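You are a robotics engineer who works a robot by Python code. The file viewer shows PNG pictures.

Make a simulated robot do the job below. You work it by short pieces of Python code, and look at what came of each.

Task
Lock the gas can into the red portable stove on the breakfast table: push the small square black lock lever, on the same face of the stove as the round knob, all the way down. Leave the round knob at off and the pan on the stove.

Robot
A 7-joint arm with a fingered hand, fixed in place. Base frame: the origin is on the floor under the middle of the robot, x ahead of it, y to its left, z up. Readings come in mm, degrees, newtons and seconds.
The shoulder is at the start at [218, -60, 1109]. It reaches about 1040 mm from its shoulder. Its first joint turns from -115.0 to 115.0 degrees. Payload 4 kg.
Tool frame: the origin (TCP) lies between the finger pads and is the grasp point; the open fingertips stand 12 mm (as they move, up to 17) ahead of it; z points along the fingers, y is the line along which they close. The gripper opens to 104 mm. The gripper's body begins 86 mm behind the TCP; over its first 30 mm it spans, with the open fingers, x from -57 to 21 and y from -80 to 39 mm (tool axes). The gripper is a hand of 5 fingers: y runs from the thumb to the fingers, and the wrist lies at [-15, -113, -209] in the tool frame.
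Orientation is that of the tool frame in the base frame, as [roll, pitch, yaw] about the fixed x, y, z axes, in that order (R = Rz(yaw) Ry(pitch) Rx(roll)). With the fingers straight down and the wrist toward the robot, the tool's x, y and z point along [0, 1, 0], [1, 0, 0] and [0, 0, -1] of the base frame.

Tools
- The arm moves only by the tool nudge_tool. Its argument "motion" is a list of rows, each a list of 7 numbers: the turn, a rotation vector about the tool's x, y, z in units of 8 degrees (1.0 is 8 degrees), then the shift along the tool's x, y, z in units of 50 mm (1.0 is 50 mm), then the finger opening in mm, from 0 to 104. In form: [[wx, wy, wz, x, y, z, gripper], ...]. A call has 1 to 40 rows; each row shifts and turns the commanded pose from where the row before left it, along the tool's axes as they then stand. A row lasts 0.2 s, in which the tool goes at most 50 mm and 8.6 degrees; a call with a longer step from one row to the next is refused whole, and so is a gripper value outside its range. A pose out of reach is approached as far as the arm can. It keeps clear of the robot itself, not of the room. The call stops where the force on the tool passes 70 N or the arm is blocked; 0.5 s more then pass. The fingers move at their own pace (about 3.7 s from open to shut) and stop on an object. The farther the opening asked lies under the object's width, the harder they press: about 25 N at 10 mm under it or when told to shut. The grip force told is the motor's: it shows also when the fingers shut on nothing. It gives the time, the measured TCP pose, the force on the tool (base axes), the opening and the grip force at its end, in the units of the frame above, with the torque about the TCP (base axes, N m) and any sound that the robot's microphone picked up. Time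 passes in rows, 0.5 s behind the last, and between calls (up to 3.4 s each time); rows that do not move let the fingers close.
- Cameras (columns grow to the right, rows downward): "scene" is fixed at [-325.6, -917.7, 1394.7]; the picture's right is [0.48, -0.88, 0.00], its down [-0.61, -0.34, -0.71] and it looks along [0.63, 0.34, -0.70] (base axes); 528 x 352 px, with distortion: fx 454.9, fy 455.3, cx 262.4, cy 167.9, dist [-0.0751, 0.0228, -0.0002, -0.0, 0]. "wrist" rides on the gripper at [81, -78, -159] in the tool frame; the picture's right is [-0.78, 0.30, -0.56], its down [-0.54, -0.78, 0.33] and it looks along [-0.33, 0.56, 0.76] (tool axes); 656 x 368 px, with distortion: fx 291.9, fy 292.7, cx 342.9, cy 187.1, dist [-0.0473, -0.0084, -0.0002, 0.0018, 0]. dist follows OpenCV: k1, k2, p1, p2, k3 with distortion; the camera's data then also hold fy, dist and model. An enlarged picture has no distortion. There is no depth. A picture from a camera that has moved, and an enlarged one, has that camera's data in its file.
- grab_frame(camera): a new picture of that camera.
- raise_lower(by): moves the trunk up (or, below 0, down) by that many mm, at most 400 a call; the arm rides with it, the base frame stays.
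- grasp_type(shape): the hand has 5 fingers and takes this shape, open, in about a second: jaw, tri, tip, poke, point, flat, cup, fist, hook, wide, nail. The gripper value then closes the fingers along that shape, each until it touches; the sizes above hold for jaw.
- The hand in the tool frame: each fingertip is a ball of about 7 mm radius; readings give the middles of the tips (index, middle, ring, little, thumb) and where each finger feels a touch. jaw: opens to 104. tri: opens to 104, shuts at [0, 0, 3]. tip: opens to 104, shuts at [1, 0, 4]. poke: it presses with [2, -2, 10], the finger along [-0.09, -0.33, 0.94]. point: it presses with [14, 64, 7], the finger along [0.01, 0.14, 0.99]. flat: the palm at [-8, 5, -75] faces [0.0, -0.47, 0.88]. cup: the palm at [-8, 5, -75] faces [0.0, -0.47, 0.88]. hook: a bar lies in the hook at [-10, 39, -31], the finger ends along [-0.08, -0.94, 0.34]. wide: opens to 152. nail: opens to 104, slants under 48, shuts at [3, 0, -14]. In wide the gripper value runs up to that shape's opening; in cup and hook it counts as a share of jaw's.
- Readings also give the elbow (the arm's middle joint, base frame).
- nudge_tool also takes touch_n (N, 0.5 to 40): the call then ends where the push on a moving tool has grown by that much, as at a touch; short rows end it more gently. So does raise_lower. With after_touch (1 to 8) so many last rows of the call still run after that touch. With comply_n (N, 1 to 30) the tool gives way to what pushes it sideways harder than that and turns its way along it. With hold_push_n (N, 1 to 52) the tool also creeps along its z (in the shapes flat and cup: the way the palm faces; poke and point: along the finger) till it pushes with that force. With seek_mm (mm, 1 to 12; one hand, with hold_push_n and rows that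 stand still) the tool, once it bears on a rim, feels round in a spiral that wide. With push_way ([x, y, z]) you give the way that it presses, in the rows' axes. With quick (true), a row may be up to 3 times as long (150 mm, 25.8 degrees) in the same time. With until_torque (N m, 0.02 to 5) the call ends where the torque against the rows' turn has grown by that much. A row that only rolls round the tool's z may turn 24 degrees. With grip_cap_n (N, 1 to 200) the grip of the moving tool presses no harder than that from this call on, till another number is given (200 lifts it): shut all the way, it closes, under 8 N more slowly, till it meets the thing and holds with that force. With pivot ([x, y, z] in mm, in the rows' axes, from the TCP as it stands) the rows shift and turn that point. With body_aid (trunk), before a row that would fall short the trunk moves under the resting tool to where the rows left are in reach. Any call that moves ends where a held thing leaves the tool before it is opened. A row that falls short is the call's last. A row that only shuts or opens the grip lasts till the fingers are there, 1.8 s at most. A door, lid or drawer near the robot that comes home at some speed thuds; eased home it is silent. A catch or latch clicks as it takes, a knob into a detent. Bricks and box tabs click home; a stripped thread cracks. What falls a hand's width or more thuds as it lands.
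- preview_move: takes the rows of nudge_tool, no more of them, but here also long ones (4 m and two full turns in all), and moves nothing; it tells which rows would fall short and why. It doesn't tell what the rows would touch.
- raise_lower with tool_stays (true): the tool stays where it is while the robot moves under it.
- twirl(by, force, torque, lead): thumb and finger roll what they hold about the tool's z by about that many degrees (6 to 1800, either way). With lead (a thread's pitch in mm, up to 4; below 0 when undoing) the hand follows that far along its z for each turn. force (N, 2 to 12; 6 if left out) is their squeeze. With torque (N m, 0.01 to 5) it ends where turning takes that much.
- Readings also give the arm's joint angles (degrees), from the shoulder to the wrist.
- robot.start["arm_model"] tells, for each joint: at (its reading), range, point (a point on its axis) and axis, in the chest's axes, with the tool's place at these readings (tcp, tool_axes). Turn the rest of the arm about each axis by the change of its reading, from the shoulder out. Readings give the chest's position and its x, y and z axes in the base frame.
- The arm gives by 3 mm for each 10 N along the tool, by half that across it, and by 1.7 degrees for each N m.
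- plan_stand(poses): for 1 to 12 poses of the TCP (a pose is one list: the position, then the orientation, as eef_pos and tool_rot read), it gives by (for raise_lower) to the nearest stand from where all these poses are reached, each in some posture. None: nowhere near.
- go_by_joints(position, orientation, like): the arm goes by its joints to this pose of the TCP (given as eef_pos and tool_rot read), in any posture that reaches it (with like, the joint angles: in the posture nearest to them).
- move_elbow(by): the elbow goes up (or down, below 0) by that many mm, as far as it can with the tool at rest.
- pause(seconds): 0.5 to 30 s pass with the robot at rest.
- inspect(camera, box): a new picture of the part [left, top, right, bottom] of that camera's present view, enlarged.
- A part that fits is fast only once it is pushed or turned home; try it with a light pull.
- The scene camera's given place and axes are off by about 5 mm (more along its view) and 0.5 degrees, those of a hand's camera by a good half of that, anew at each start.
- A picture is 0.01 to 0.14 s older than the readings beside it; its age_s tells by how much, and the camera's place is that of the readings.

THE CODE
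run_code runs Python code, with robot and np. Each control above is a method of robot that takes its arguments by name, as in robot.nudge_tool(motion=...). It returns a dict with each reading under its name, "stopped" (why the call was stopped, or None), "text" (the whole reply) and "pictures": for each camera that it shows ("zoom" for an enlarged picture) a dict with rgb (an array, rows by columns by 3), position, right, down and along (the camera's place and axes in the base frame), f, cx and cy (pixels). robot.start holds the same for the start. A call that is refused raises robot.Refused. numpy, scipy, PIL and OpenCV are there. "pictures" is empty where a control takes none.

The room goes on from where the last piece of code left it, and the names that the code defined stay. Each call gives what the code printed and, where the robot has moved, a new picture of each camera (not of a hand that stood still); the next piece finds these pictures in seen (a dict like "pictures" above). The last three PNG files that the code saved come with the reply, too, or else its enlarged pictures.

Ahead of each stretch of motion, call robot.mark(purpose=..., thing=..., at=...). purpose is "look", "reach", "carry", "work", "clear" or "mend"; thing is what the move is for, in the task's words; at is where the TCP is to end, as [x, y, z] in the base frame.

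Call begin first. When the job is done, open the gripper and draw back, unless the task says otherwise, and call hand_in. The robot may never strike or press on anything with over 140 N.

Request:
begin()

```text
The code runs in /workdir/runs/start0.
clock: 0.0
eef_pos: [169.6, -426.0, 973.4]
tool_rot: [180.0, -0.1, 90.0]
ft_force: [-1.1, -1.1, 0.2]
wrist_torque: [-0.01, 0.0, 0.01]
finger_gap: 103.8
finger_force: 0.2
shape: jaw
fingertips: [[5.6, 57.3, 3.4], [-11.0, 59.2, 3.6], [-28.0, 59.1, 0.6], [-42.8, 57.0, -18.0], [0.0, -59.5, 1.1]]
joint angles: [80.1, 26.3, -38.9, 128.8, -126.0, -66.4, 22.2]
elbow: [229.1, -277.4, 1477.0]
trunk travel left (down, up): [-644.0, 266.0]
chest position: [218.8, -1.1, 1108.3]
chest axes: [[1.0, 0.0004, -0.0004], [-0.0004, 1.0, 0.0009], [0.0004, -0.0009, 1.0]]
at 0 s; pictures: scene, wrist
```

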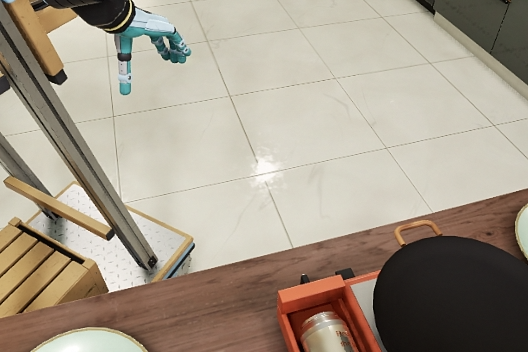

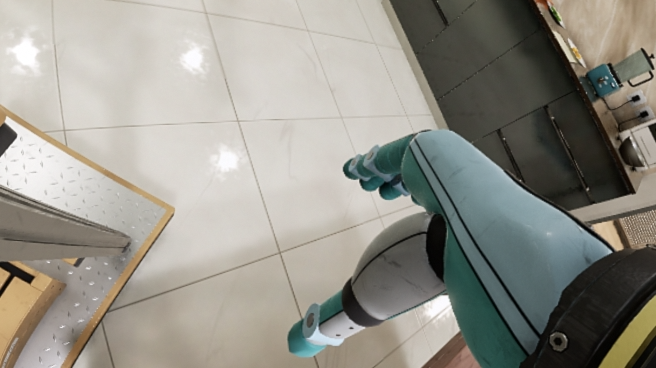

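```python
print(robot.start.keys())
for k,v in robot.start.items():
    if k!='pictures': print(k, v)
for c,p in robot.start['pictures'].items():
    print(c,{k:v for k,v in p.items() if k!='rgb'})
r=robot.inspect(camera='scene',box=[260,230,420,352])
print(r['text'])
r2=robot.inspect(camera='scene',box=[285,255,373,314])
print(r2['text'])
```

```text
dict_keys(['stopped', 'text', 'clock', 'eef_pos', 'tool_rot', 'ft_force', 'wrist_torque', 'finger_gap', 'finger_force', 'shape', 'fingertips', 'joint angles', 'elbow', 'trunk travel left (down, up)', 'chest position', 'chest axes', 'pictures', 'arm_model'])
stopped None
text clock: 0.0
eef_pos: [169.6, -426.0, 973.4]
tool_rot: [180.0, -0.1, 90.0]
ft_force: [-1.1, -1.1, 0.2]
wrist_torque: [-0.01, 0.0, 0.01]
finger_gap: 103.8
finger_force: 0.2
shape: jaw
fingertips: [[5.6, 57.3, 3.4], [-11.0, 59.2, 3.6], [-28.0, 59.1, 0.6], [-42.8, 57.0, -18.0], [0.0, -59.5, 1.1]]
joint angles: [80.1, 26.3, -38.9, 128.8, -126.0, -66.4, 22.2]
elbow: [229.1, -277.4, 1477.0]
trunk travel left (down, up): [-644.0, 266.0]
chest position: [218.8, -1.1, 1108.3]
chest axes: [[1.0, 0.0004, -0.0004], [-0.0004, 1.0, 0.0009], [0.0004, -0.0009, 1.0]]
clock 0.0
eef_pos [169.6, -426.0, 973.4]
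tool_rot [180.0, -0.1, 90.0]
ft_force [-1.1, -1.1, 0.2]
wrist_torque [-0.01, 0.0, 0.01]
finger_gap 103.8
finger_force 0.2
shape jaw
fingertips [[5.6, 57.3, 3.4], [-11.0, 59.2, 3.6], [-28.0, 59.1, 0.6], [-42.8, 57.0, -18.0], [0.0, -59.5, 1.1]]
joint angles [80.1, 26.3, -38.9, 128.8, -126.0, -66.4, 22.2]
elbow [229.1, -277.4, 1477.0]
trunk travel left (down, up) [-644.0, 266.0]
chest position [218.8, -1.1, 1108.3]
chest axes [[1.0, 0.0004, -0.0004], [-0.0004, 1.0, 0.0009], [0.0004, -0.0009, 1.0]]
arm_model {'at': [80.09, 26.33, -38.91, 128.76, -125.95, -66.41, 22.23], 'range': [[-112.0, 112.0], [-18.0, 155.0], [-147.0, 147.0], [2.0, 147.0], [-164.0, 164.0], [-115.0, 115.0], [-172.0, 172.0]], 'point': [[-0.4, -59.1, -99.5], [-0.5, -59.0, 0.5], [9.2, -114.4, 114.6], [11.7, -275.7, 366.9], [-50.9, -351.1, 286.4], [-162.5, -439.8, 74.1], [-120.3, -439.8, 18.2]], 'axis': [[0.0004, -0.0009, -1.0], [0.9851, 0.172, 0.0003], [0.0759, -0.4362, 0.8967], [0.8635, -0.421, -0.2779], [-0.4364, -0.3471, -0.8301], [-0.3022, 0.9256, -0.2281], [0.6021, -0.0002, -0.7984]], 'slides': [False, False, False, False, False, False, False], 'tcp': [-48.9, -424.9, -135.1], 'tool_axes': [[-0.0002, 1.0, -0.0004], [1.0, 0.0002, 0.0004], [0.0004, -0.0004, -1.0]]}
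scene {'position': array([-325.6, -917.7, 1394.7]), 'right': array([ 0.4794, -0.8776,  0.    ]), 'down': array([-0.6137, -0.3352, -0.7148]), 'along': array([ 0.6273,  0.3427, -0.6993]), 'f': 454.9, 'cx': 262.4, 'cy': 167.9, 'fy': 455.3, 'dist': array([-0.0751,  0.0228, -0.0002, -0.    ,  0.    ]), 'model': 'radial', 'age_s': 0.041}
wrist {'position': array([  91.2, -345.9, 1132.7]), 'right': array([ 0.2969, -0.7774,  0.5545]), 'down': array([-0.7764, -0.5346, -0.3337]), 'along': array([ 0.5559, -0.3315, -0.7623]), 'f': 291.9, 'cx': 342.9, 'cy': 187.1, 'fy': 292.7, 'dist': array([-0.0473, -0.0084, -0.0002,  0.0018,  0.    ]), 'model': 'radial', 'age_s': 0.022}
2.82 times; it has an f, cx and cy of its own
5.85 times; it has an f, cx and cy of its own
at 0 s; pictures: 002_zoom.png, 003_zoom.png
```

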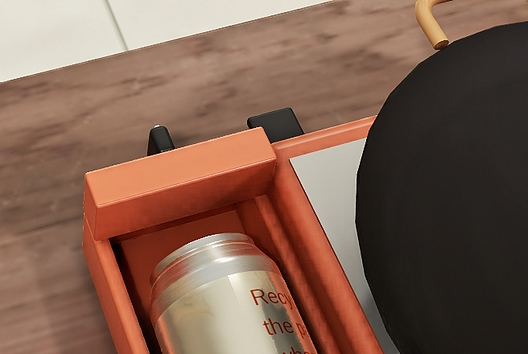

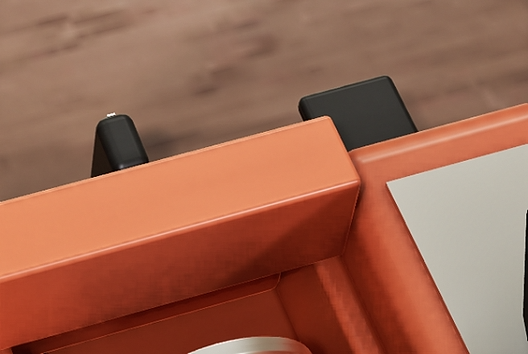

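```python
import cv2
from PIL import Image
from scipy.spatial.transform import Rotation as Rot
def ray(p,u,v):
    K=np.array([[p['f'],0,p['cx']],[0,p.get('fy',p['f']),p['cy']],[0,0,1]])
    d=np.array(p['dist']) if 'dist' in p and p['dist'] is not None else np.zeros(5)
    x,y=cv2.undistortPoints(np.array([[[u,v]]],float),K,d)[0,0]
    r=x*np.array(p['right'])+y*np.array(p['down'])+np.array(p['along'])
    return np.array(p['position'],float), r/np.linalg.norm(r)
def onz(p,u,v,z):
    o,d=ray(p,u,v); return o+d*(z-o[2])/d[2]
def proj(p,P):
    P=np.array(P,float)-p['position']
    X=np.array([P@p['right'],P@p['down'],P@p['along']])
    K=np.array([[p['f'],0,p['cx']],[0,p.get('fy',p['f']),p['cy']],[0,0,1]])
    d=np.array(p['dist']) if 'dist' in p and p['dist'] is not None else np.zeros(5)
    return cv2.projectPoints(X.reshape(1,3),np.zeros(3),np.zeros(3),K,d)[0][0,0]
np.set_printoptions(precision=1,suppress=True)
S=robot.start['pictures']['scene']
Z1=r['pictures']['zoom']; Z2=r2['pictures']['zoom']
print({k:v for k,v in Z2.items() if k!='rgb'})
for z in (700,750,800,850):
    print('z',z,'edge',onz(S,0,318,z),onz(S,264,254,z),onz(S,527,189,z))
    print('  lever',onz(Z2,299,98,z),onz(Z2,388,75,z),onz(Z2,417,131,z),'knob',onz(Z2,111,115,z))
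    print('  housing',onz(Z1,85,173,z),onz(Z1,262,127,z),onz(Z1,276,158,z),onz(Z1,97,207,z))
Image.fromarray(S['rgb']).resize((1584,1056),Image.LANCZOS).save('s.png')
```

```text
{'position': array([-325.6, -917.7, 1394.7]), 'right': array([ 0.5, -0.9,  0. ]), 'down': array([-0.6, -0.3, -0.7]), 'along': array([ 0.6,  0.3, -0.7]), 'f': 2662.9, 'cx': -130.1, 'cy': -511.1, 'age_s': 0.041}
z 700 edge [-227.3 -364.3  700. ] [ 101. -688.  700.] [  511.7 -1103.6   700. ]
  lever [ 128.7 -817.4  700. ] [ 149.2 -838.1  700. ] [ 134.9 -852.7  700. ] knob [  96. -770.  700.]
  housing [  45.5 -745.7  700. ] [ 127. -828.  700.] [ 110.7 -843.6  700. ] [  28.8 -762.3  700. ]
z 750 edge [-234.3 -404.1  750. ] [  70.3 -704.5  750. ] [  451.4 -1090.2   750. ]
  lever [  96.  -824.6  750. ] [ 115.  -843.8  750. ] [ 101.8 -857.4  750. ] knob [  65.7 -780.6  750. ]
  housing [  18.8 -758.1  750. ] [  94.5 -834.4  750. ] [  79.3 -848.9  750. ] [   3.3 -773.5  750. ]
z 800 edge [-241.4 -443.9  800. ] [  39.6 -721.1  800. ] [  391.2 -1076.8   800. ]
  lever [  63.3 -831.8  800. ] [  80.9 -849.5  800. ] [  68.6 -862.   800. ] knob [  35.3 -791.2  800. ]
  housing [  -7.9 -770.5  800. ] [  61.9 -840.9  800. ] [  47.9 -854.3  800. ] [ -22.2 -784.7  800. ]
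z 850 edge [-248.5 -483.8  850. ] [   8.9 -737.6  850. ] [  330.9 -1063.5   850. ]
  lever [  30.6 -839.   850. ] [  46.7 -855.3  850. ] [  35.5 -866.7  850. ] knob [   5.  -801.9  850. ]
  housing [ -34.6 -782.8  850. ] [  29.3 -847.3  850. ] [  16.5 -859.6  850. ] [ -47.7 -795.8  850. ]
at 0 s; pictures: s.png
```

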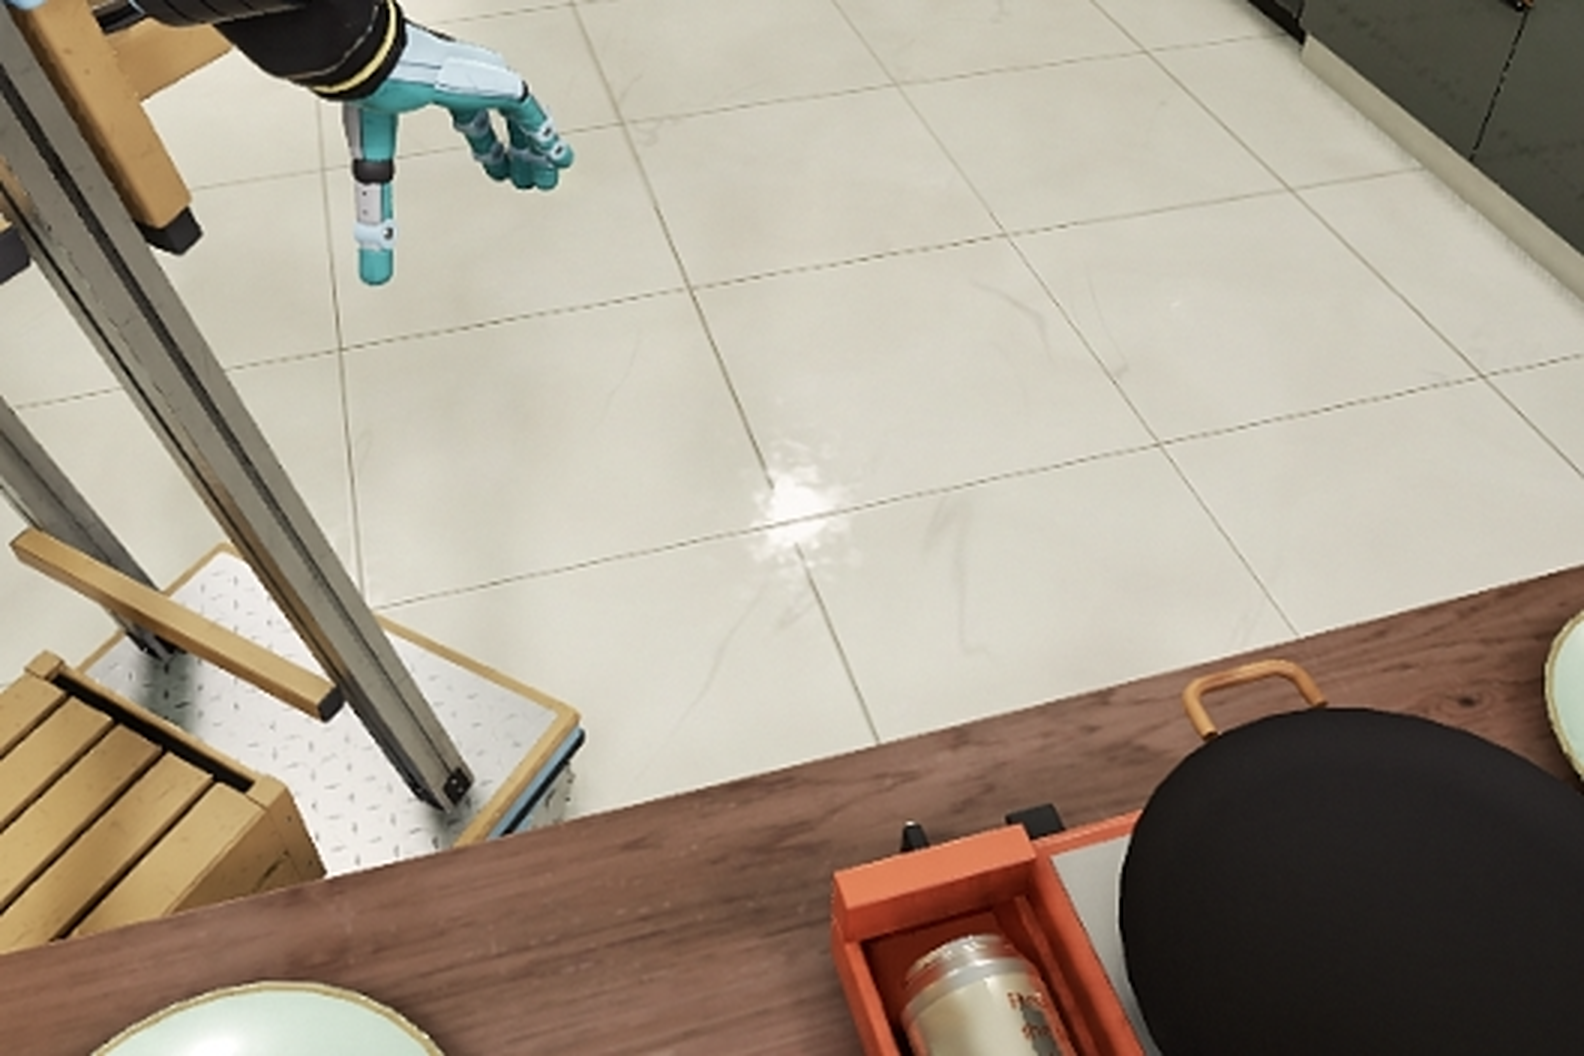

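```python
def RM(rpy): return Rot.from_euler('xyz',rpy,degrees=True)
def rows_to(p0,R0,p1,R1,n,grip,ease=True,via=None):
    p0=np.array(p0,float);p1=np.array(p1,float)
    rv=(R0.inv()*R1).as_rotvec()
    rows=[];pp=p0;Rp=R0
    for i in range(1,n+1):
        t=i/n; s=(1-np.cos(np.pi*t))/2*0.6+0.4*t if ease else t
        p=p0+(p1-p0)*s if via is None else (1-s)**2*p0+2*s*(1-s)*np.array(via,float)+s*s*p1
        R=R0*Rot.from_rotvec(rv*s)
        w=np.degrees((Rp.inv()*R).as_rotvec())/8
        d=Rp.inv().apply(p-pp)/50
        rows.append([*map(float,w),*map(float,d),float(grip)])
        pp=p;Rp=R
    return rows
TIP=np.array([14,64,7.])
p0=np.array(robot.start['eef_pos']);R0=RM(robot.start['tool_rot'])
R1=RM([180,0,-45])
p1=np.array([125,-760,905.])-R1.apply(TIP)
rows=rows_to(p0,R0,p1,R1,22,104)
print(p1,np.abs(np.array(rows)).max(0))
print(robot.preview_move(motion=rows)['text'])
p2=np.array([70,-845,840.])-R1.apply(TIP);p3=p2-[0,0,80]
print(robot.preview_move(motion=rows+rows_to(p1,R1,p2,R1,5,104)+rows_to(p2,R1,p3,R1,4,104))['text'])
for z in (850,880,910): print('handle',onz(S,397,231,z),onz(S,431,222,z),'pan left',onz(S,373,300,z))
```

```text
[ 160.4 -704.8  912. ] [  0.    0.    1.    0.3   0.3   0.1 104. ]
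every row is in reach
fingertips at the last pose, as now bent (base frame): [[124.0, -750.0, 909.0], [111.0, -739.0, 908.0], [99.0, -727.0, 912.0], [90.0, -715.0, 931.0], [202.0, -663.0, 910.0]]
every row is in reach
fingertips at the last pose, as now bent (base frame): [[69.0, -835.0, 764.0], [56.0, -824.0, 763.0], [44.0, -812.0, 767.0], [35.0, -800.0, 786.0], [147.0, -748.0, 765.0]]
handle [ 141.  -894.4  850. ] [ 183.  -936.1  850. ] pan left [  13.1 -900.5  850. ]
handle [ 115.3 -895.7  880. ] [ 155.  -935.1  880. ] pan left [  -5.6 -901.4  880. ]
handle [  89.6 -897.   910. ] [ 127.  -934.1  910. ] pan left [ -24.2 -902.4  910. ]
at 0 s; pictures: scene, wrist
```

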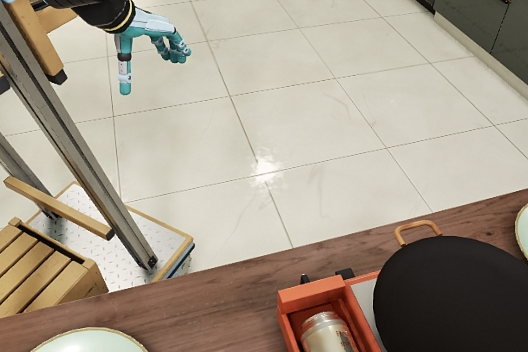

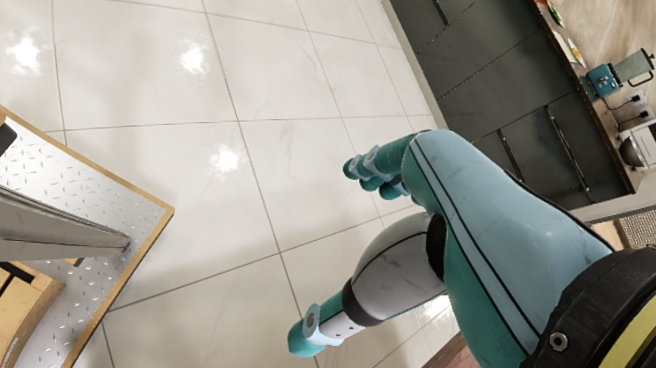

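```python
robot.mark(purpose='reach',thing='lock lever',at=[float(v) for v in p1])
g=robot.grasp_type(shape='point');print(g['text'])
m=robot.nudge_tool(motion=rows);print(m['text'])
pc,Rc=p1.copy(),R1
```

```text
clock: 1.6
eef_pos: [169.3, -426.1, 973.6]
tool_rot: [-179.9, -0.1, 90.0]
ft_force: [0.0, -0.6, 0.1]
wrist_torque: [-0.06, 0.01, -0.04]
finger_gap: 0.0
finger_force: 0.1
shape: point
fingertips: [[13.8, 60.5, 1.0], [-9.4, -7.8, -52.3], [-24.8, -9.3, -59.7], [-37.1, -10.8, -60.3], [18.4, 32.9, -26.8]]
joint angles: [80.1, 26.3, -38.9, 128.7, -126.0, -66.4, 22.3]
elbow: [229.1, -277.4, 1477.0]
trunk travel left (down, up): [-644.0, 266.0]
chest position: [218.8, -1.2, 1108.3]
chest axes: [[1.0, 0.0, -0.0004], [0.0, 1.0, 0.0009], [0.0004, -0.0009, 1.0]]
clock: 7.5
eef_pos: [159.6, -704.2, 913.4]
tool_rot: [-179.7, 0.0, -45.1]
ft_force: [-0.3, 0.8, 0.2]
wrist_torque: [-0.01, -0.03, 0.02]
finger_gap: 95.8
finger_force: 0.1
shape: point
fingertips: [[14.6, 62.3, 0.0], [-8.8, -7.0, -57.5], [-25.4, -9.6, -63.2], [-37.2, -9.2, -66.6], [17.1, 31.3, -26.4]]
joint angles: [68.0, 43.7, -28.5, 104.7, -38.3, 12.9, 85.8]
elbow: [319.9, -365.2, 1390.1]
joints allow a turn about the tool's z of: [150.0, -360.0]
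trunk travel left (down, up): [-644.0, 266.0]
chest position: [218.9, -1.6, 1108.3]
chest axes: [[1.0, 0.0, -0.0006], [0.0, 1.0, 0.0013], [0.0006, -0.0013, 1.0]]
at 7 s; pictures: scene, wrist
```

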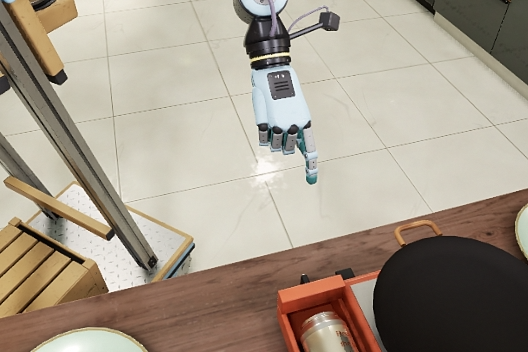

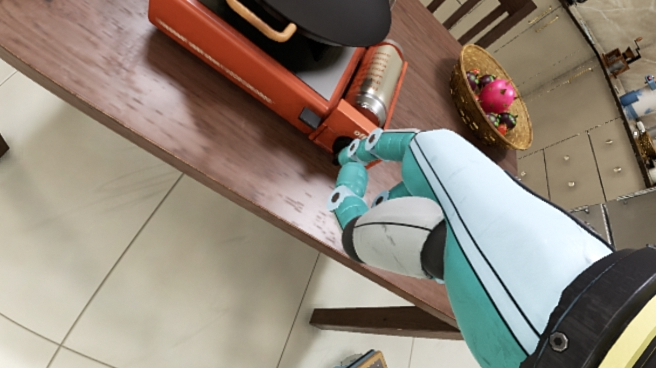

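```python
W1=seen['wrist']
a=robot.inspect(camera='wrist',box=[265,90,375,152]);WZ1=a['pictures']['zoom']
b=robot.inspect(camera='wrist',box=[200,20,440,180]);WZ2=b['pictures']['zoom']
c=robot.inspect(camera='scene',box=[267,135,355,194]);SZ3=c['pictures']['zoom']
print(a['text'],b['text'])
Image.fromarray(WZ1['rgb']).resize((WZ1['rgb'].shape[1]*2,WZ1['rgb'].shape[0]*2),Image.LANCZOS).point(lambda v:255*(v/255)**0.7).save('a.png')
Image.fromarray(WZ2['rgb']).save('b.png');Image.fromarray(SZ3['rgb']).save('c.png')
```

```text
5.91 times; it has an f, cx and cy of its own 2.26 times; it has an f, cx and cy of its own
at 7 s; pictures: a.png, b.png, c.png
```

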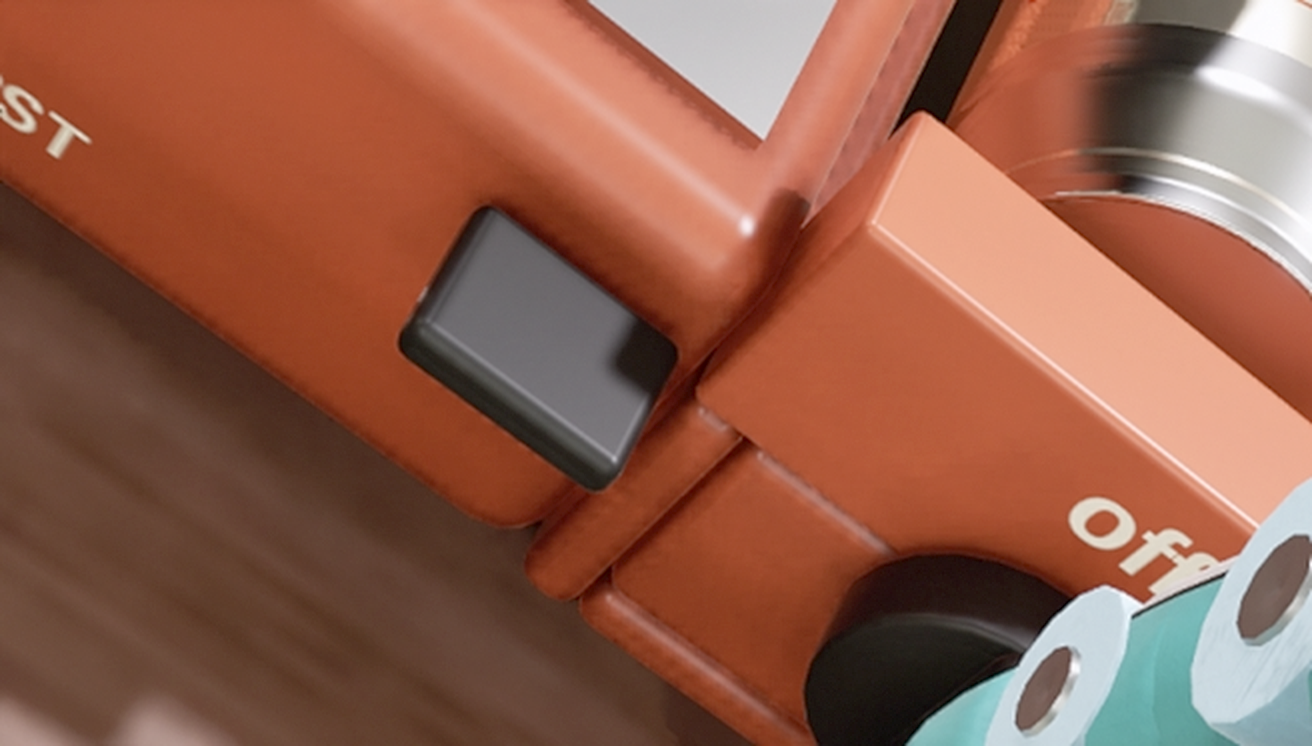

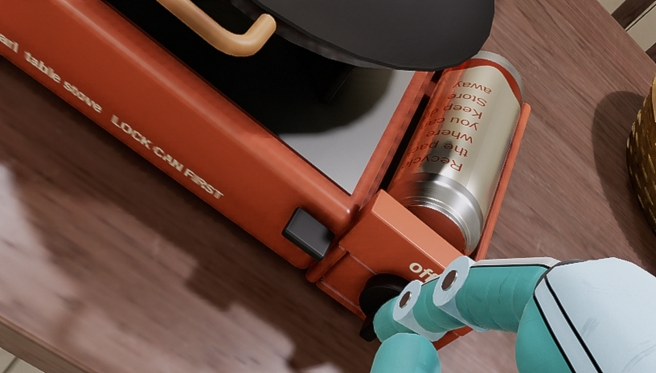

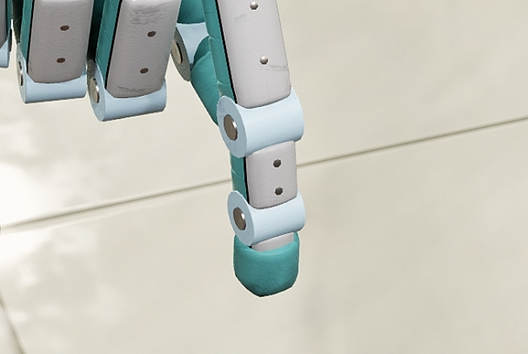

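```python
def tri(*obs):
    A=np.zeros((3,3));b=np.zeros(3);rs=[]
    for p,u,v in obs:
        o,d=ray(p,u,v);M=np.eye(3)-np.outer(d,d);A+=M;b+=M@o;rs.append((o,M))
    X=np.linalg.solve(A,b)
    return X,[round(float(np.linalg.norm(M@(X-o))),1) for o,M in rs]
print('lever outer pan-side',tri((Z2,388,76),(WZ1,415/2,322/2)))
print('lever outer knob-side',tri((Z2,299,99),(WZ1,614/2,466/2)))
print('housing front',tri((Z2,330,117),(WZ1,873/2,224/2)))
print('housing back',tri((Z2,359,180),(WZ1,922/2,110/2)))
print('plate corner',tri((Z2,386,182),(WZ1,765/2,140/2)))
print('finger', onz(SZ3,266,272,913.4), np.array(m['eef_pos'])+RM(m['tool_rot']).apply(m['fingertips'][0]))
print(proj(SZ3,np.array(m['eef_pos'])+RM(m['tool_rot']).apply(m['fingertips'][0])),proj(WZ2,np.array(m['eef_pos'])+RM(m['tool_rot']).apply(m['fingertips'][0])))
for z in (800,810,820):
    print(z,[onz(WZ1,u/2,v/2,z) for u,v in ((415,322),(614,466),(682,345),(490,203))])
for z in (730,740,750,760):
    e=[onz(W1,u,v,z) for u,v in ((0,47),(330,247))]+[onz(S,0,318,z),onz(S,264,254,z),onz(S,527,189,z)]
    print(z,[round((q[0]+q[1])*.7071,1) for q in e], 'stove foot',[round(float(onz(WZ1,u/2,v/2,z)[:2].sum()*.7071),1) for u,v in ((0,182),(470,515))])
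```

```text
lever outer pan-side (array([  78.3, -852.7,  805.6]), [2.7, 2.7])
lever outer knob-side (array([  60.7, -835.4,  805.7]), [3.0, 3.0])
housing front (array([  41.1, -847.2,  833.4]), [2.2, 2.2])
housing back (array([  28.6, -860. ,  833.3]), [2.6, 2.6])
plate corner (array([  39.1, -864.5,  820.7]), [2.5, 2.5])
finger [ 117.7 -757.9  913.4] [ 125.8 -758.5  913.1]
[281.6 253.4] [399.5 326.2]
800 [array([  75. , -858.5,  800. ]), array([  57. , -841.1,  800. ]), array([  42.6, -854.9,  800. ]), array([  60.6, -872.2,  800. ])]
810 [array([  82.2, -852.9,  810. ]), array([  64.9, -836.2,  810. ]), array([  51. , -849.4,  810. ]), array([  68.4, -866.1,  810. ])]
820 [array([  89.4, -847.4,  820. ]), array([  72.8, -831.3,  820. ]), array([  59.4, -844. ,  820. ]), array([  76.2, -860. ,  820. ])]
730 [np.float64(-454.6), np.float64(-459.0), np.float64(-438.2), np.float64(-435.1), np.float64(-438.4)] stove foot [-595.6, -596.6]
740 [np.float64(-450.4), np.float64(-454.6), np.float64(-444.8), np.float64(-441.8), np.float64(-445.1)] stove foot [-587.2, -588.1]
750 [np.float64(-446.1), np.float64(-450.2), np.float64(-451.4), np.float64(-448.5), np.float64(-451.7)] stove foot [-578.8, -579.7]
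760 [np.float64(-441.8), np.float64(-445.8), np.float64(-458.1), np.float64(-455.2), np.float64(-458.3)] stove foot [-570.4, -571.2]
at 7 s; pictures: none, as the robot has not moved
```

```python
d=robot.inspect(camera='scene',box=[235,100,345,190]);SZ4=d['pictures']['zoom']
e=robot.inspect(camera='wrist',box=[310,120,450,240]);WZ3=e['pictures']['zoom']
Rm=RM(m['tool_rot']);pm=np.array(m['eef_pos'])
off=np.array([4.4,-2.2,2.9])
def fix(p):
    q=dict(p);q['position']=p['position']+off;return q
X,err=tri((fix(SZ3),160,92),(W1,380,199));print('middle PIP',Rm.inv().apply(X-pm),err)
def nt(X): return np.array([(X[0]+X[1])*.7071,(X[0]-X[1])*.7071,X[2]])
for z in (790,800,810,820): print('knob top',nt(onz(fix(Z2),111,115,z)))
for o in (((fix(Z2),388,76),(WZ1,415/2,322/2)),((fix(Z2),299,99),(WZ1,614/2,466/2)),((fix(Z2),330,117),(WZ1,873/2,224/2))):
    X,err=tri(*o);print(X,nt(X),err)
```

```text
middle PIP [ -1.2  24.  -30. ] [0.1, 0.1]
knob top [-525.5  592.7  790. ]
knob top [-531.3  589.9  800. ]
knob top [-537.1  587.2  810. ]
knob top [-542.9  584.4  820. ]
[  81.2 -853.   808.9] [-545.7  660.6  808.9] [0.6, 0.6]
[  63.9 -835.8  809. ] [-545.8  636.2  809. ] [0.9, 0.9]
[  44.5 -847.6  836.3] [-567.8  630.8  836.3] [0.1, 0.1]
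at 7 s; pictures: 013_zoom.png, 014_zoom.png
```

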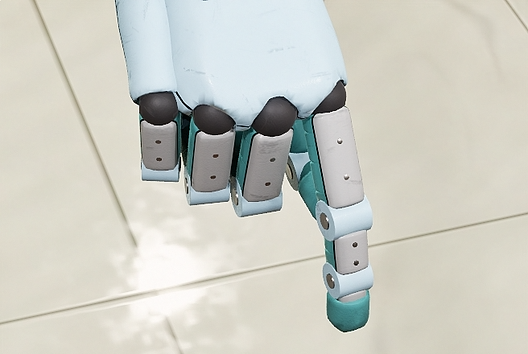

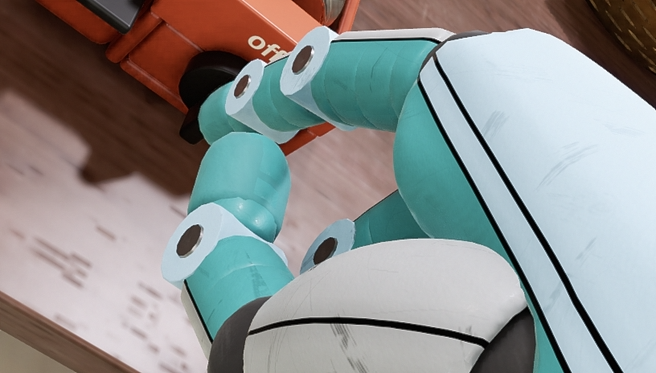

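```python
def fromnt(n,t,z): return np.array([(n+t)*.70711,(n-t)*.70711,z])
TC=np.array([14.2,62.5,0.3])
tipgoal=fromnt(-554.5,648.4,830)
p2=tipgoal-R1.apply(TC)
via=p2+np.array([4,4,55.])
rows=rows_to(pc,Rc,p2,R1,10,104,via=via)
robot.mark(purpose='reach',thing='lock lever',at=[float(v) for v in p2])
m=robot.nudge_tool(motion=rows);print(m['text'])
pc=p2.copy()
def tipnow(m): return np.array(m['eef_pos'])+RM(m['tool_rot']).apply(m['fingertips'][0])
print(nt(tipnow(m)))
a=robot.inspect(camera='wrist',box=[270,120,420,210]);WZ4=a['pictures']['zoom']
c=robot.inspect(camera='scene',box=[285,235,373,294]);SZ5=c['pictures']['zoom']
```

```text
clock: 9.9
eef_pos: [99.8, -797.2, 831.5]
tool_rot: [-179.7, 0.0, -45.1]
ft_force: [-1.1, 0.4, 0.3]
wrist_torque: [0.0, 0.02, 0.01]
finger_gap: 95.8
finger_force: 0.1
shape: point
fingertips: [[14.6, 62.3, 0.0], [-8.8, -7.0, -57.5], [-25.4, -9.6, -63.2], [-37.2, -9.2, -66.6], [17.1, 31.3, -26.4]]
joint angles: [82.1, 58.7, -19.6, 83.5, -35.9, 15.5, 79.3]
elbow: [255.9, -438.1, 1295.6]
joints allow a turn about the tool's z of: [80.0, -40.0]
trunk travel left (down, up): [-644.0, 266.0]
chest position: [218.6, -1.8, 1109.7]
chest axes: [[1.0, 0.0, -0.0005], [0.0, 1.0, 0.0015], [0.0005, -0.0015, 1.0]]
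[-555.5  648.8  831.2]
at 10 s; pictures: scene, wrist, 016_zoom.png, 017_zoom.png
```

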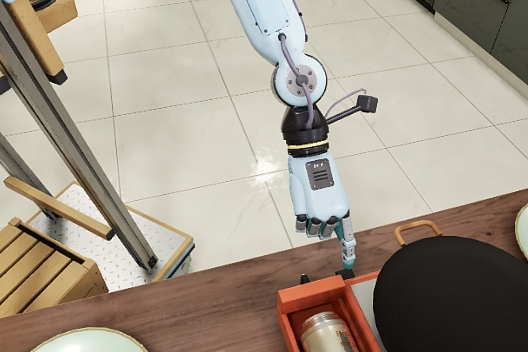

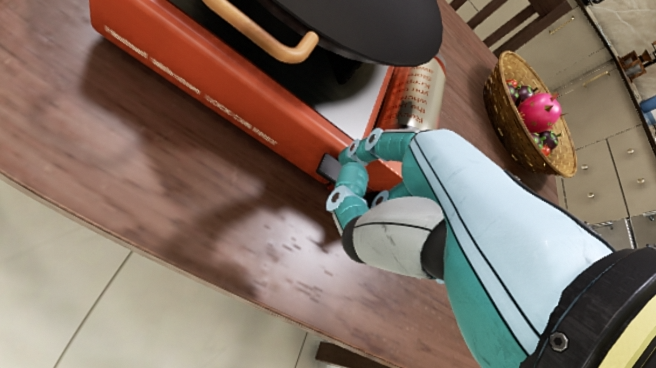

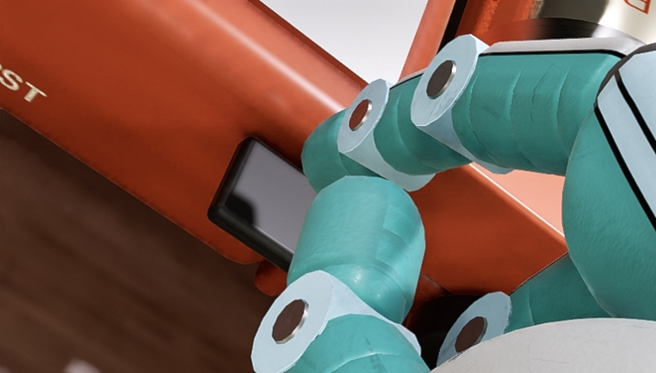

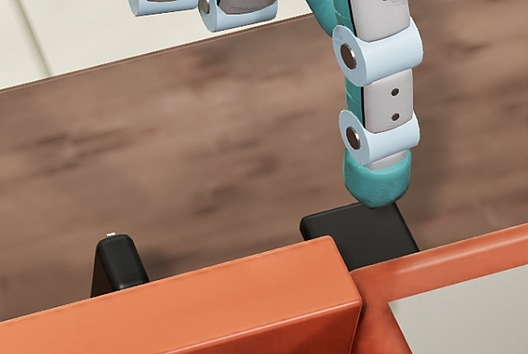

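```python
for o in (((WZ4,217,206),(WZ1,415/2,322/2)),((WZ4,250,135),(WZ1,490/2,203/2))):
    X,err=tri(*o);print(nt(X),err, nt(onz(*o[0],809)))
print(proj(fix(SZ5),tipnow(m)),proj(fix(SZ5),tipnow(m)-[0,0,22]),proj(WZ4,tipnow(m)),proj(WZ4,tipnow(m)-[0,0,22]))
CAN0=robot.inspect(camera='scene',box=[285,293,373,352])['pictures']['zoom']
```

```text
[-553.6  659.9  800.9] [0.4, 0.4] [-548.1  662.1  809. ]
[-574.8  659.4  799.3] [0.3, 0.3] [-567.1  662.1  809. ]
[376.2 188.2] [364.7 237.1] [347.9 171.2] [284.3 215.3]
at 10 s; pictures: 019_zoom.png
```

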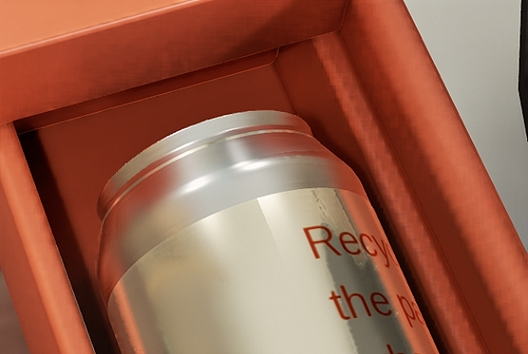

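```python
robot.mark(purpose='work',thing='lock lever',at=[float(v) for v in pc-[0,0,42]])
rows=[[0,0,0,0,0,4/50,104]]*3+[[0,0,0,0,0,2/50,104]]*20
m=robot.nudge_tool(motion=rows,touch_n=20);print(m['text'])
print(nt(tipnow(m)))
a=robot.inspect(camera='wrist',box=[270,110,420,200]);WZ5=a['pictures']['zoom']
c=robot.inspect(camera='scene',box=[275,245,410,352]);SZ6=c['pictures']['zoom']
CAN1=robot.inspect(camera='scene',box=[285,293,373,352])['pictures']['zoom']
```

```text
clock: 15.2
eef_pos: [99.7, -799.3, 787.9]
tool_rot: [178.1, -0.7, -45.1]
ft_force: [2.6, 5.4, 16.2]
wrist_torque: [-0.98, 0.59, -0.05]
finger_gap: 95.8
finger_force: 0.0
shape: point
fingertips: [[13.6, 63.6, -1.3], [-8.8, -7.0, -57.5], [-25.4, -9.6, -63.2], [-37.2, -9.2, -66.6], [17.1, 31.3, -26.4]]
touch: [[15.1, 68.1, 4.1], -, -, -, -]
joint angles: [77.8, 65.0, -26.3, 83.0, -34.5, 9.5, 84.3]
elbow: [285.8, -452.1, 1257.5]
joints allow a turn about the tool's z of: [80.0, -110.0]
trunk travel left (down, up): [-644.0, 266.0]
chest position: [218.7, -1.0, 1109.3]
chest axes: [[1.0, 0.0, -0.0006], [0.0, 1.0, 0.0006], [0.0006, -0.0006, 1.0]]
[-558.2  649.1  791.5]
at 15 s; pictures: scene, wrist, 021_zoom.png, 022_zoom.png, 023_zoom.png
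```

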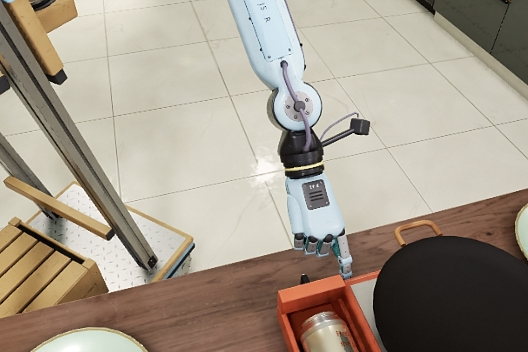

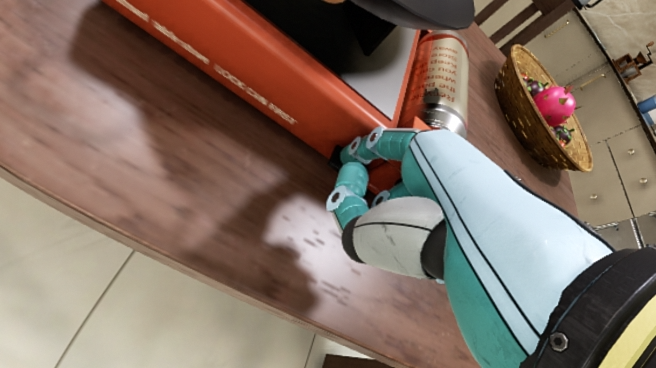

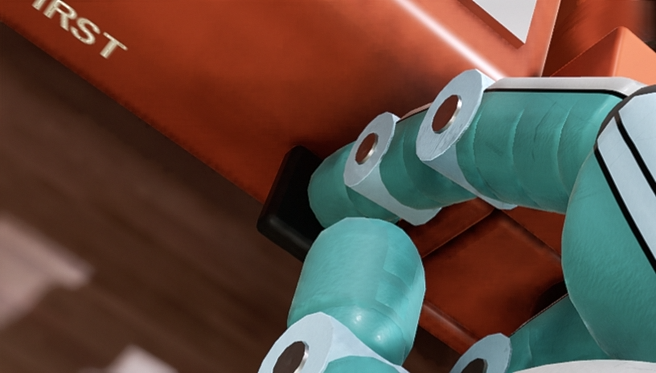

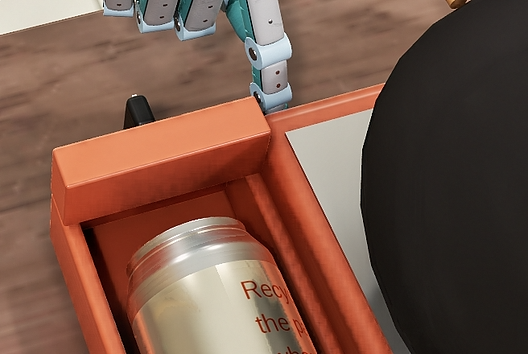

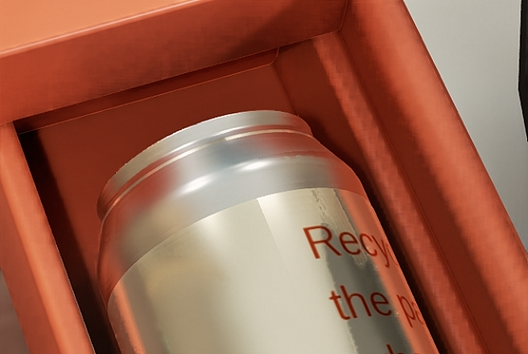

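```python
print(m['stopped'])
def ont(p,u,v,t):
    o,d=ray(p,u,v);T=np.array([.70711,-.70711,0]);return o+d*(t-o@T)/(d@T)
def onn(p,u,v,n):
    o,d=ray(p,u,v);T=np.array([.70711,.70711,0]);return o+d*(n-o@T)/(d@T)
print(nt(onn(WZ5,298,145,-567.1)),nt(onn(WZ5,266,218,-548.1)))
rows=[[0,0,0,0,-0.3/50,1/50,104]]*4+[[0,0,0,0,0,0,104]]*2
m=robot.nudge_tool(motion=rows,touch_n=14);print(m['text'])
print(nt(tipnow(m)))
a=robot.inspect(camera='wrist',box=[270,110,420,200]);WZ6=a['pictures']['zoom']
```

```text
None
[-567.1  661.5  785.8] [-548.1  661.6  785.6]
clock: 16.6
eef_pos: [100.1, -799.0, 787.5]
tool_rot: [177.4, -0.8, -45.1]
ft_force: [1.7, 6.6, 21.1]
mean force: [2.05, 7.09, 21.46]
wrist_torque: [-1.18, 0.79, -0.15]
finger_gap: 95.8
finger_force: 0.1
shape: point
fingertips: [[13.4, 63.9, -0.9], [-8.8, -7.0, -57.5], [-25.4, -9.6, -63.2], [-37.2, -9.2, -66.6], [17.1, 31.3, -26.4]]
touch: [[15.3, 67.9, 4.2], -, -, -, -]
joint angles: [76.8, 65.5, -27.5, 83.2, -34.2, 8.7, 85.2]
elbow: [291.7, -453.5, 1256.9]
joints allow a turn about the tool's z of: [80.0, -110.0]
trunk travel left (down, up): [-644.0, 266.0]
chest position: [218.6, -0.7, 1109.3]
chest axes: [[1.0, 0.0, -0.0005], [0.0, 1.0, 0.0003], [0.0005, -0.0003, 1.0]]
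[-558.   649.   791.5]
at 17 s; pictures: scene, wrist, 026_zoom.png
```

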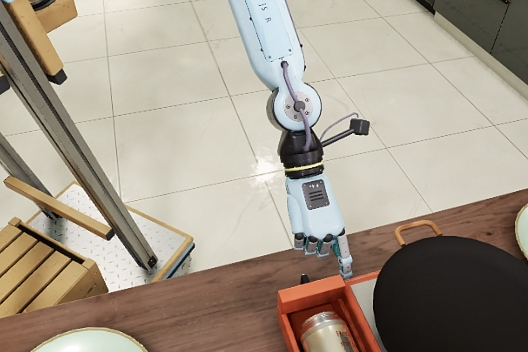

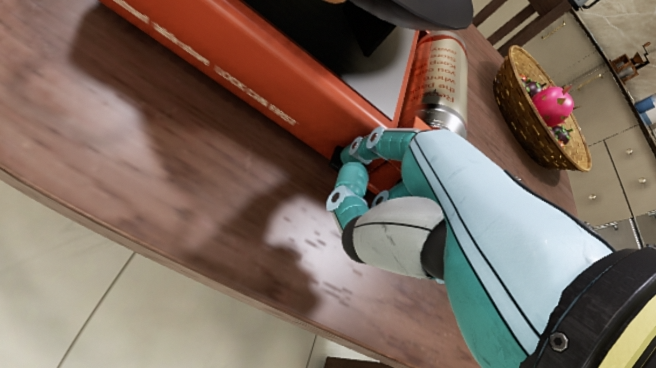

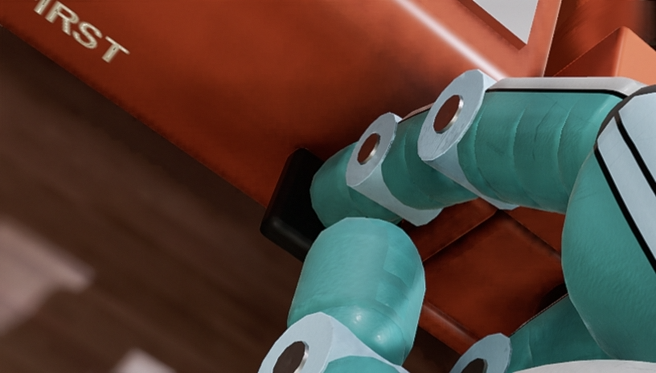

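```python
pc=p2+R1.apply([0,-1.2,56])
p4=fromnt(-430,610,895)-R1.apply(TC)
via=pc+fromnt(6,0,85)
rows=rows_to(pc,R1,p4,R1,11,104,via=via)
robot.mark(purpose='clear',thing='lock lever',at=[float(v) for v in p4])
m=robot.nudge_tool(motion=rows);print(m['text'])
pc=p4.copy();print(nt(tipnow(m)))
u,v=proj(m['pictures']['wrist'] if 'wrist' in m['pictures'] else robot.grab_frame(camera='wrist')['pictures']['wrist'],fromnt(-556,630,795))
WZ7=robot.inspect(camera='wrist',box=[int(u-70),int(v-40),int(u+70),int(v+40)])['pictures']['zoom']
SZ7=robot.inspect(camera='scene',box=[285,255,373,314])['pictures']['zoom']
Image.fromarray(WZ7['rgb']).resize((WZ7['rgb'].shape[1]*2,WZ7['rgb'].shape[0]*2),Image.LANCZOS).point(lambda v:255*(v/255)**0.7).save('a.png')
Image.fromarray(np.hstack([Z2['rgb'],SZ7['rgb']])).save('b.png')
```

```text
clock: 19.4
eef_pos: [160.7, -683.4, 894.1]
tool_rot: [-179.9, 0.0, -45.1]
ft_force: [0.2, -0.4, 0.5]
wrist_torque: [0.0, 0.0, -0.03]
finger_gap: 0.1
finger_force: 0.0
shape: point
fingertips: [[14.5, 62.3, -0.4], [-8.8, -7.0, -57.5], [-25.4, -9.6, -63.2], [-37.2, -9.2, -66.6], [17.1, 31.3, -26.4]]
joint angles: [63.3, 45.4, -34.0, 109.2, -36.7, 7.7, 87.1]
elbow: [343.1, -362.2, 1383.3]
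joints allow a turn about the tool's z of: [160.0, -360.0]
trunk travel left (down, up): [-644.0, 266.0]
chest position: [218.6, -1.5, 1107.9]
chest axes: [[1.0, 0.0, -0.0006], [0.0, 1.0, 0.0012], [0.0006, -0.0012, 1.0]]
[-431.9  611.3  894.4]
at 19 s; pictures: scene, wrist, a.png, b.png
```

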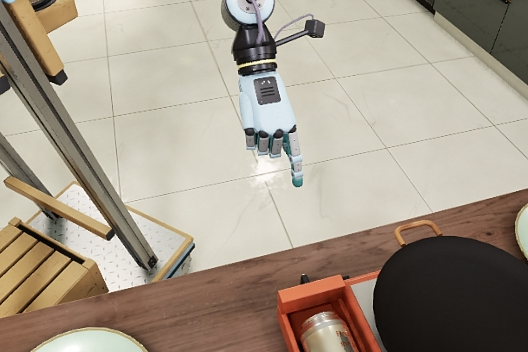

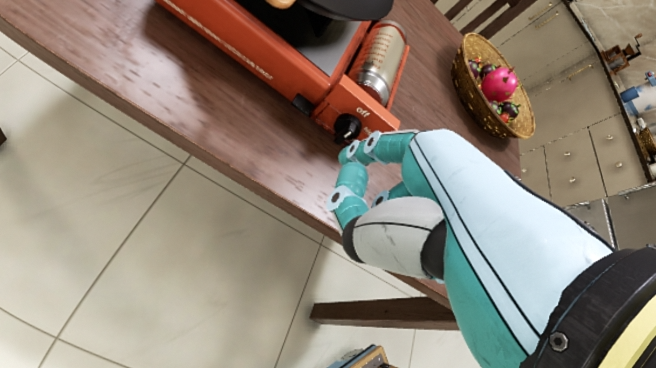

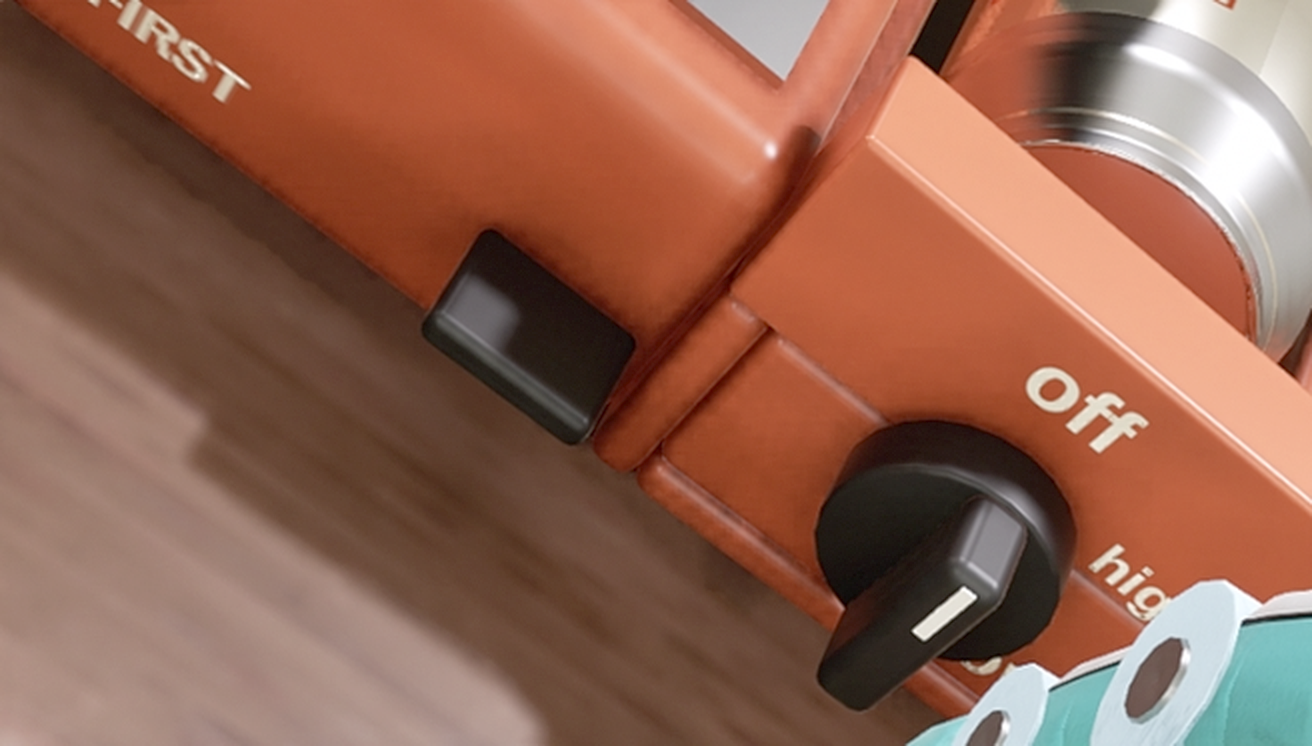

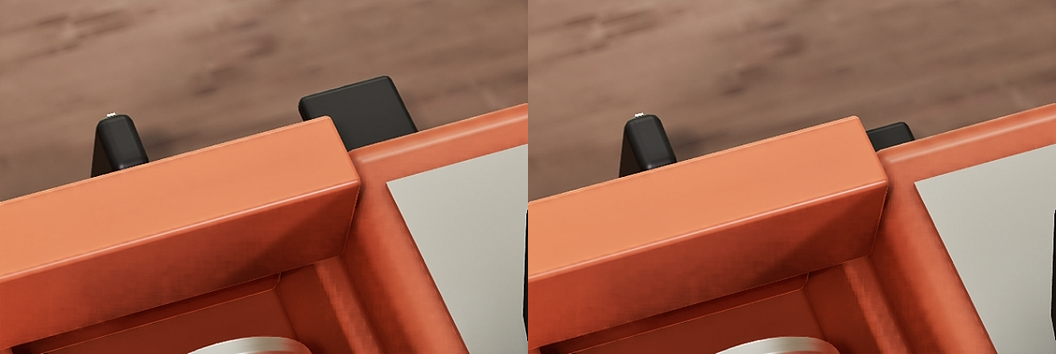

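```python
print('wrist now',nt(onn(WZ7,490/2,226/2,-565)),'start',nt(onn(WZ1,490/2,203/2,-565)))
print('housing now',nt(onn(WZ7,871/2,137/2,-567.8)),'start',nt(onn(WZ1,873/2,224/2,-567.8)))
print('scene now',nt(onn(fix(SZ7),905-528,122,-545.7)),'start',nt(onn(fix(Z2),388,75,-545.7)))
print('pressed',nt(onn(WZ5,298,145,-567.1)),nt(onn(WZ6,301,147,-567.1)),'before',nt(onn(WZ4,250,135,-567.1)))
print('T mark',nt(onn(WZ4,47,96,-567.1)),nt(onn(WZ5,127,48,-567.1)),nt(onn(WZ6,130,53,-567.1)),nt(onn(WZ1,91/2,140/2,-565)),nt(onn(WZ7,251/2,88/2,-565)))
```

```text
wrist now [-565.   659.6  790.2] start [-565.   660.7  809. ]
housing now [-567.8  630.   839.3] start [-567.8  630.9  836.4]
scene now [-545.7  660.   787.4] start [-545.7  659.9  809.5]
pressed [-567.1  661.5  785.8] [-567.1  661.7  786.9] before [-567.1  662.1  809. ]
T mark [-567.1  696.9  780.6] [-567.1  696.7  780. ] [-567.1  696.7  780.7] [-565.   695.8  780.6] [-565.   694.   783.4]
at 19 s; pictures: none, as the robot has not moved
```

```python
robot.mark(purpose='clear',thing='lock lever',at=[float(v) for v in p4])
g=robot.grasp_type(shape='jaw');print(g['text'])
SZ8=robot.inspect(camera='scene',box=[285,255,373,314])['pictures']['zoom']
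```

```text
clock: 20.3
eef_pos: [160.9, -683.4, 894.1]
tool_rot: [-179.8, 0.0, -45.0]
ft_force: [-0.7, -0.6, 0.3]
wrist_torque: [-0.01, -0.01, 0.03]
finger_gap: 95.3
finger_force: 0.1
shape: jaw
fingertips: [[5.9, 59.2, 2.5], [-11.5, 54.9, 4.3], [-28.0, 50.3, 2.6], [-43.0, 47.8, -15.6], [1.1, -55.9, 3.7]]
joint angles: [63.3, 45.4, -33.9, 109.2, -36.7, 7.7, 87.0]
elbow: [343.1, -362.2, 1383.3]
trunk travel left (down, up): [-644.0, 266.0]
chest position: [218.6, -1.5, 1107.9]
chest axes: [[1.0, 0.0, -0.0006], [0.0, 1.0, 0.0012], [0.0006, -0.0012, 1.0]]
at 20 s; pictures: scene, wrist, 034_zoom.png
```

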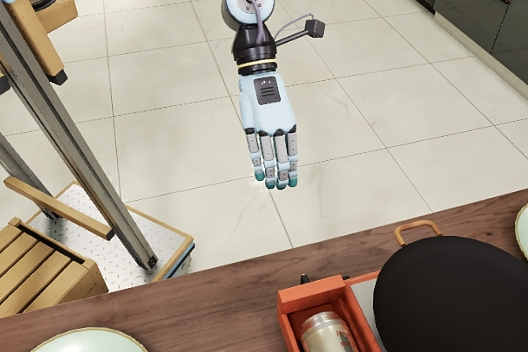

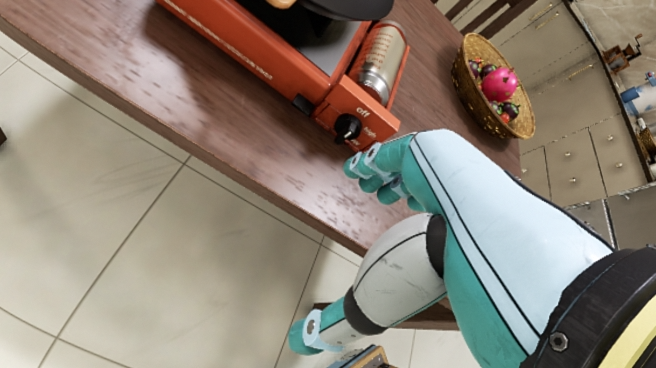

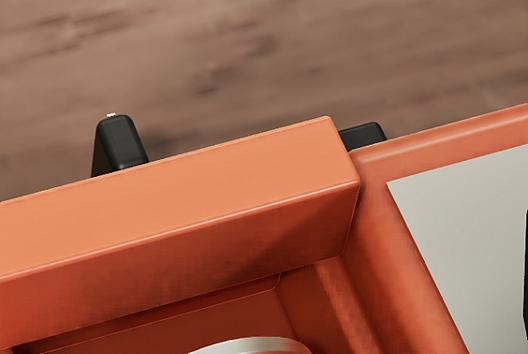

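Request:
hand_in()

```text
Handed in.
```

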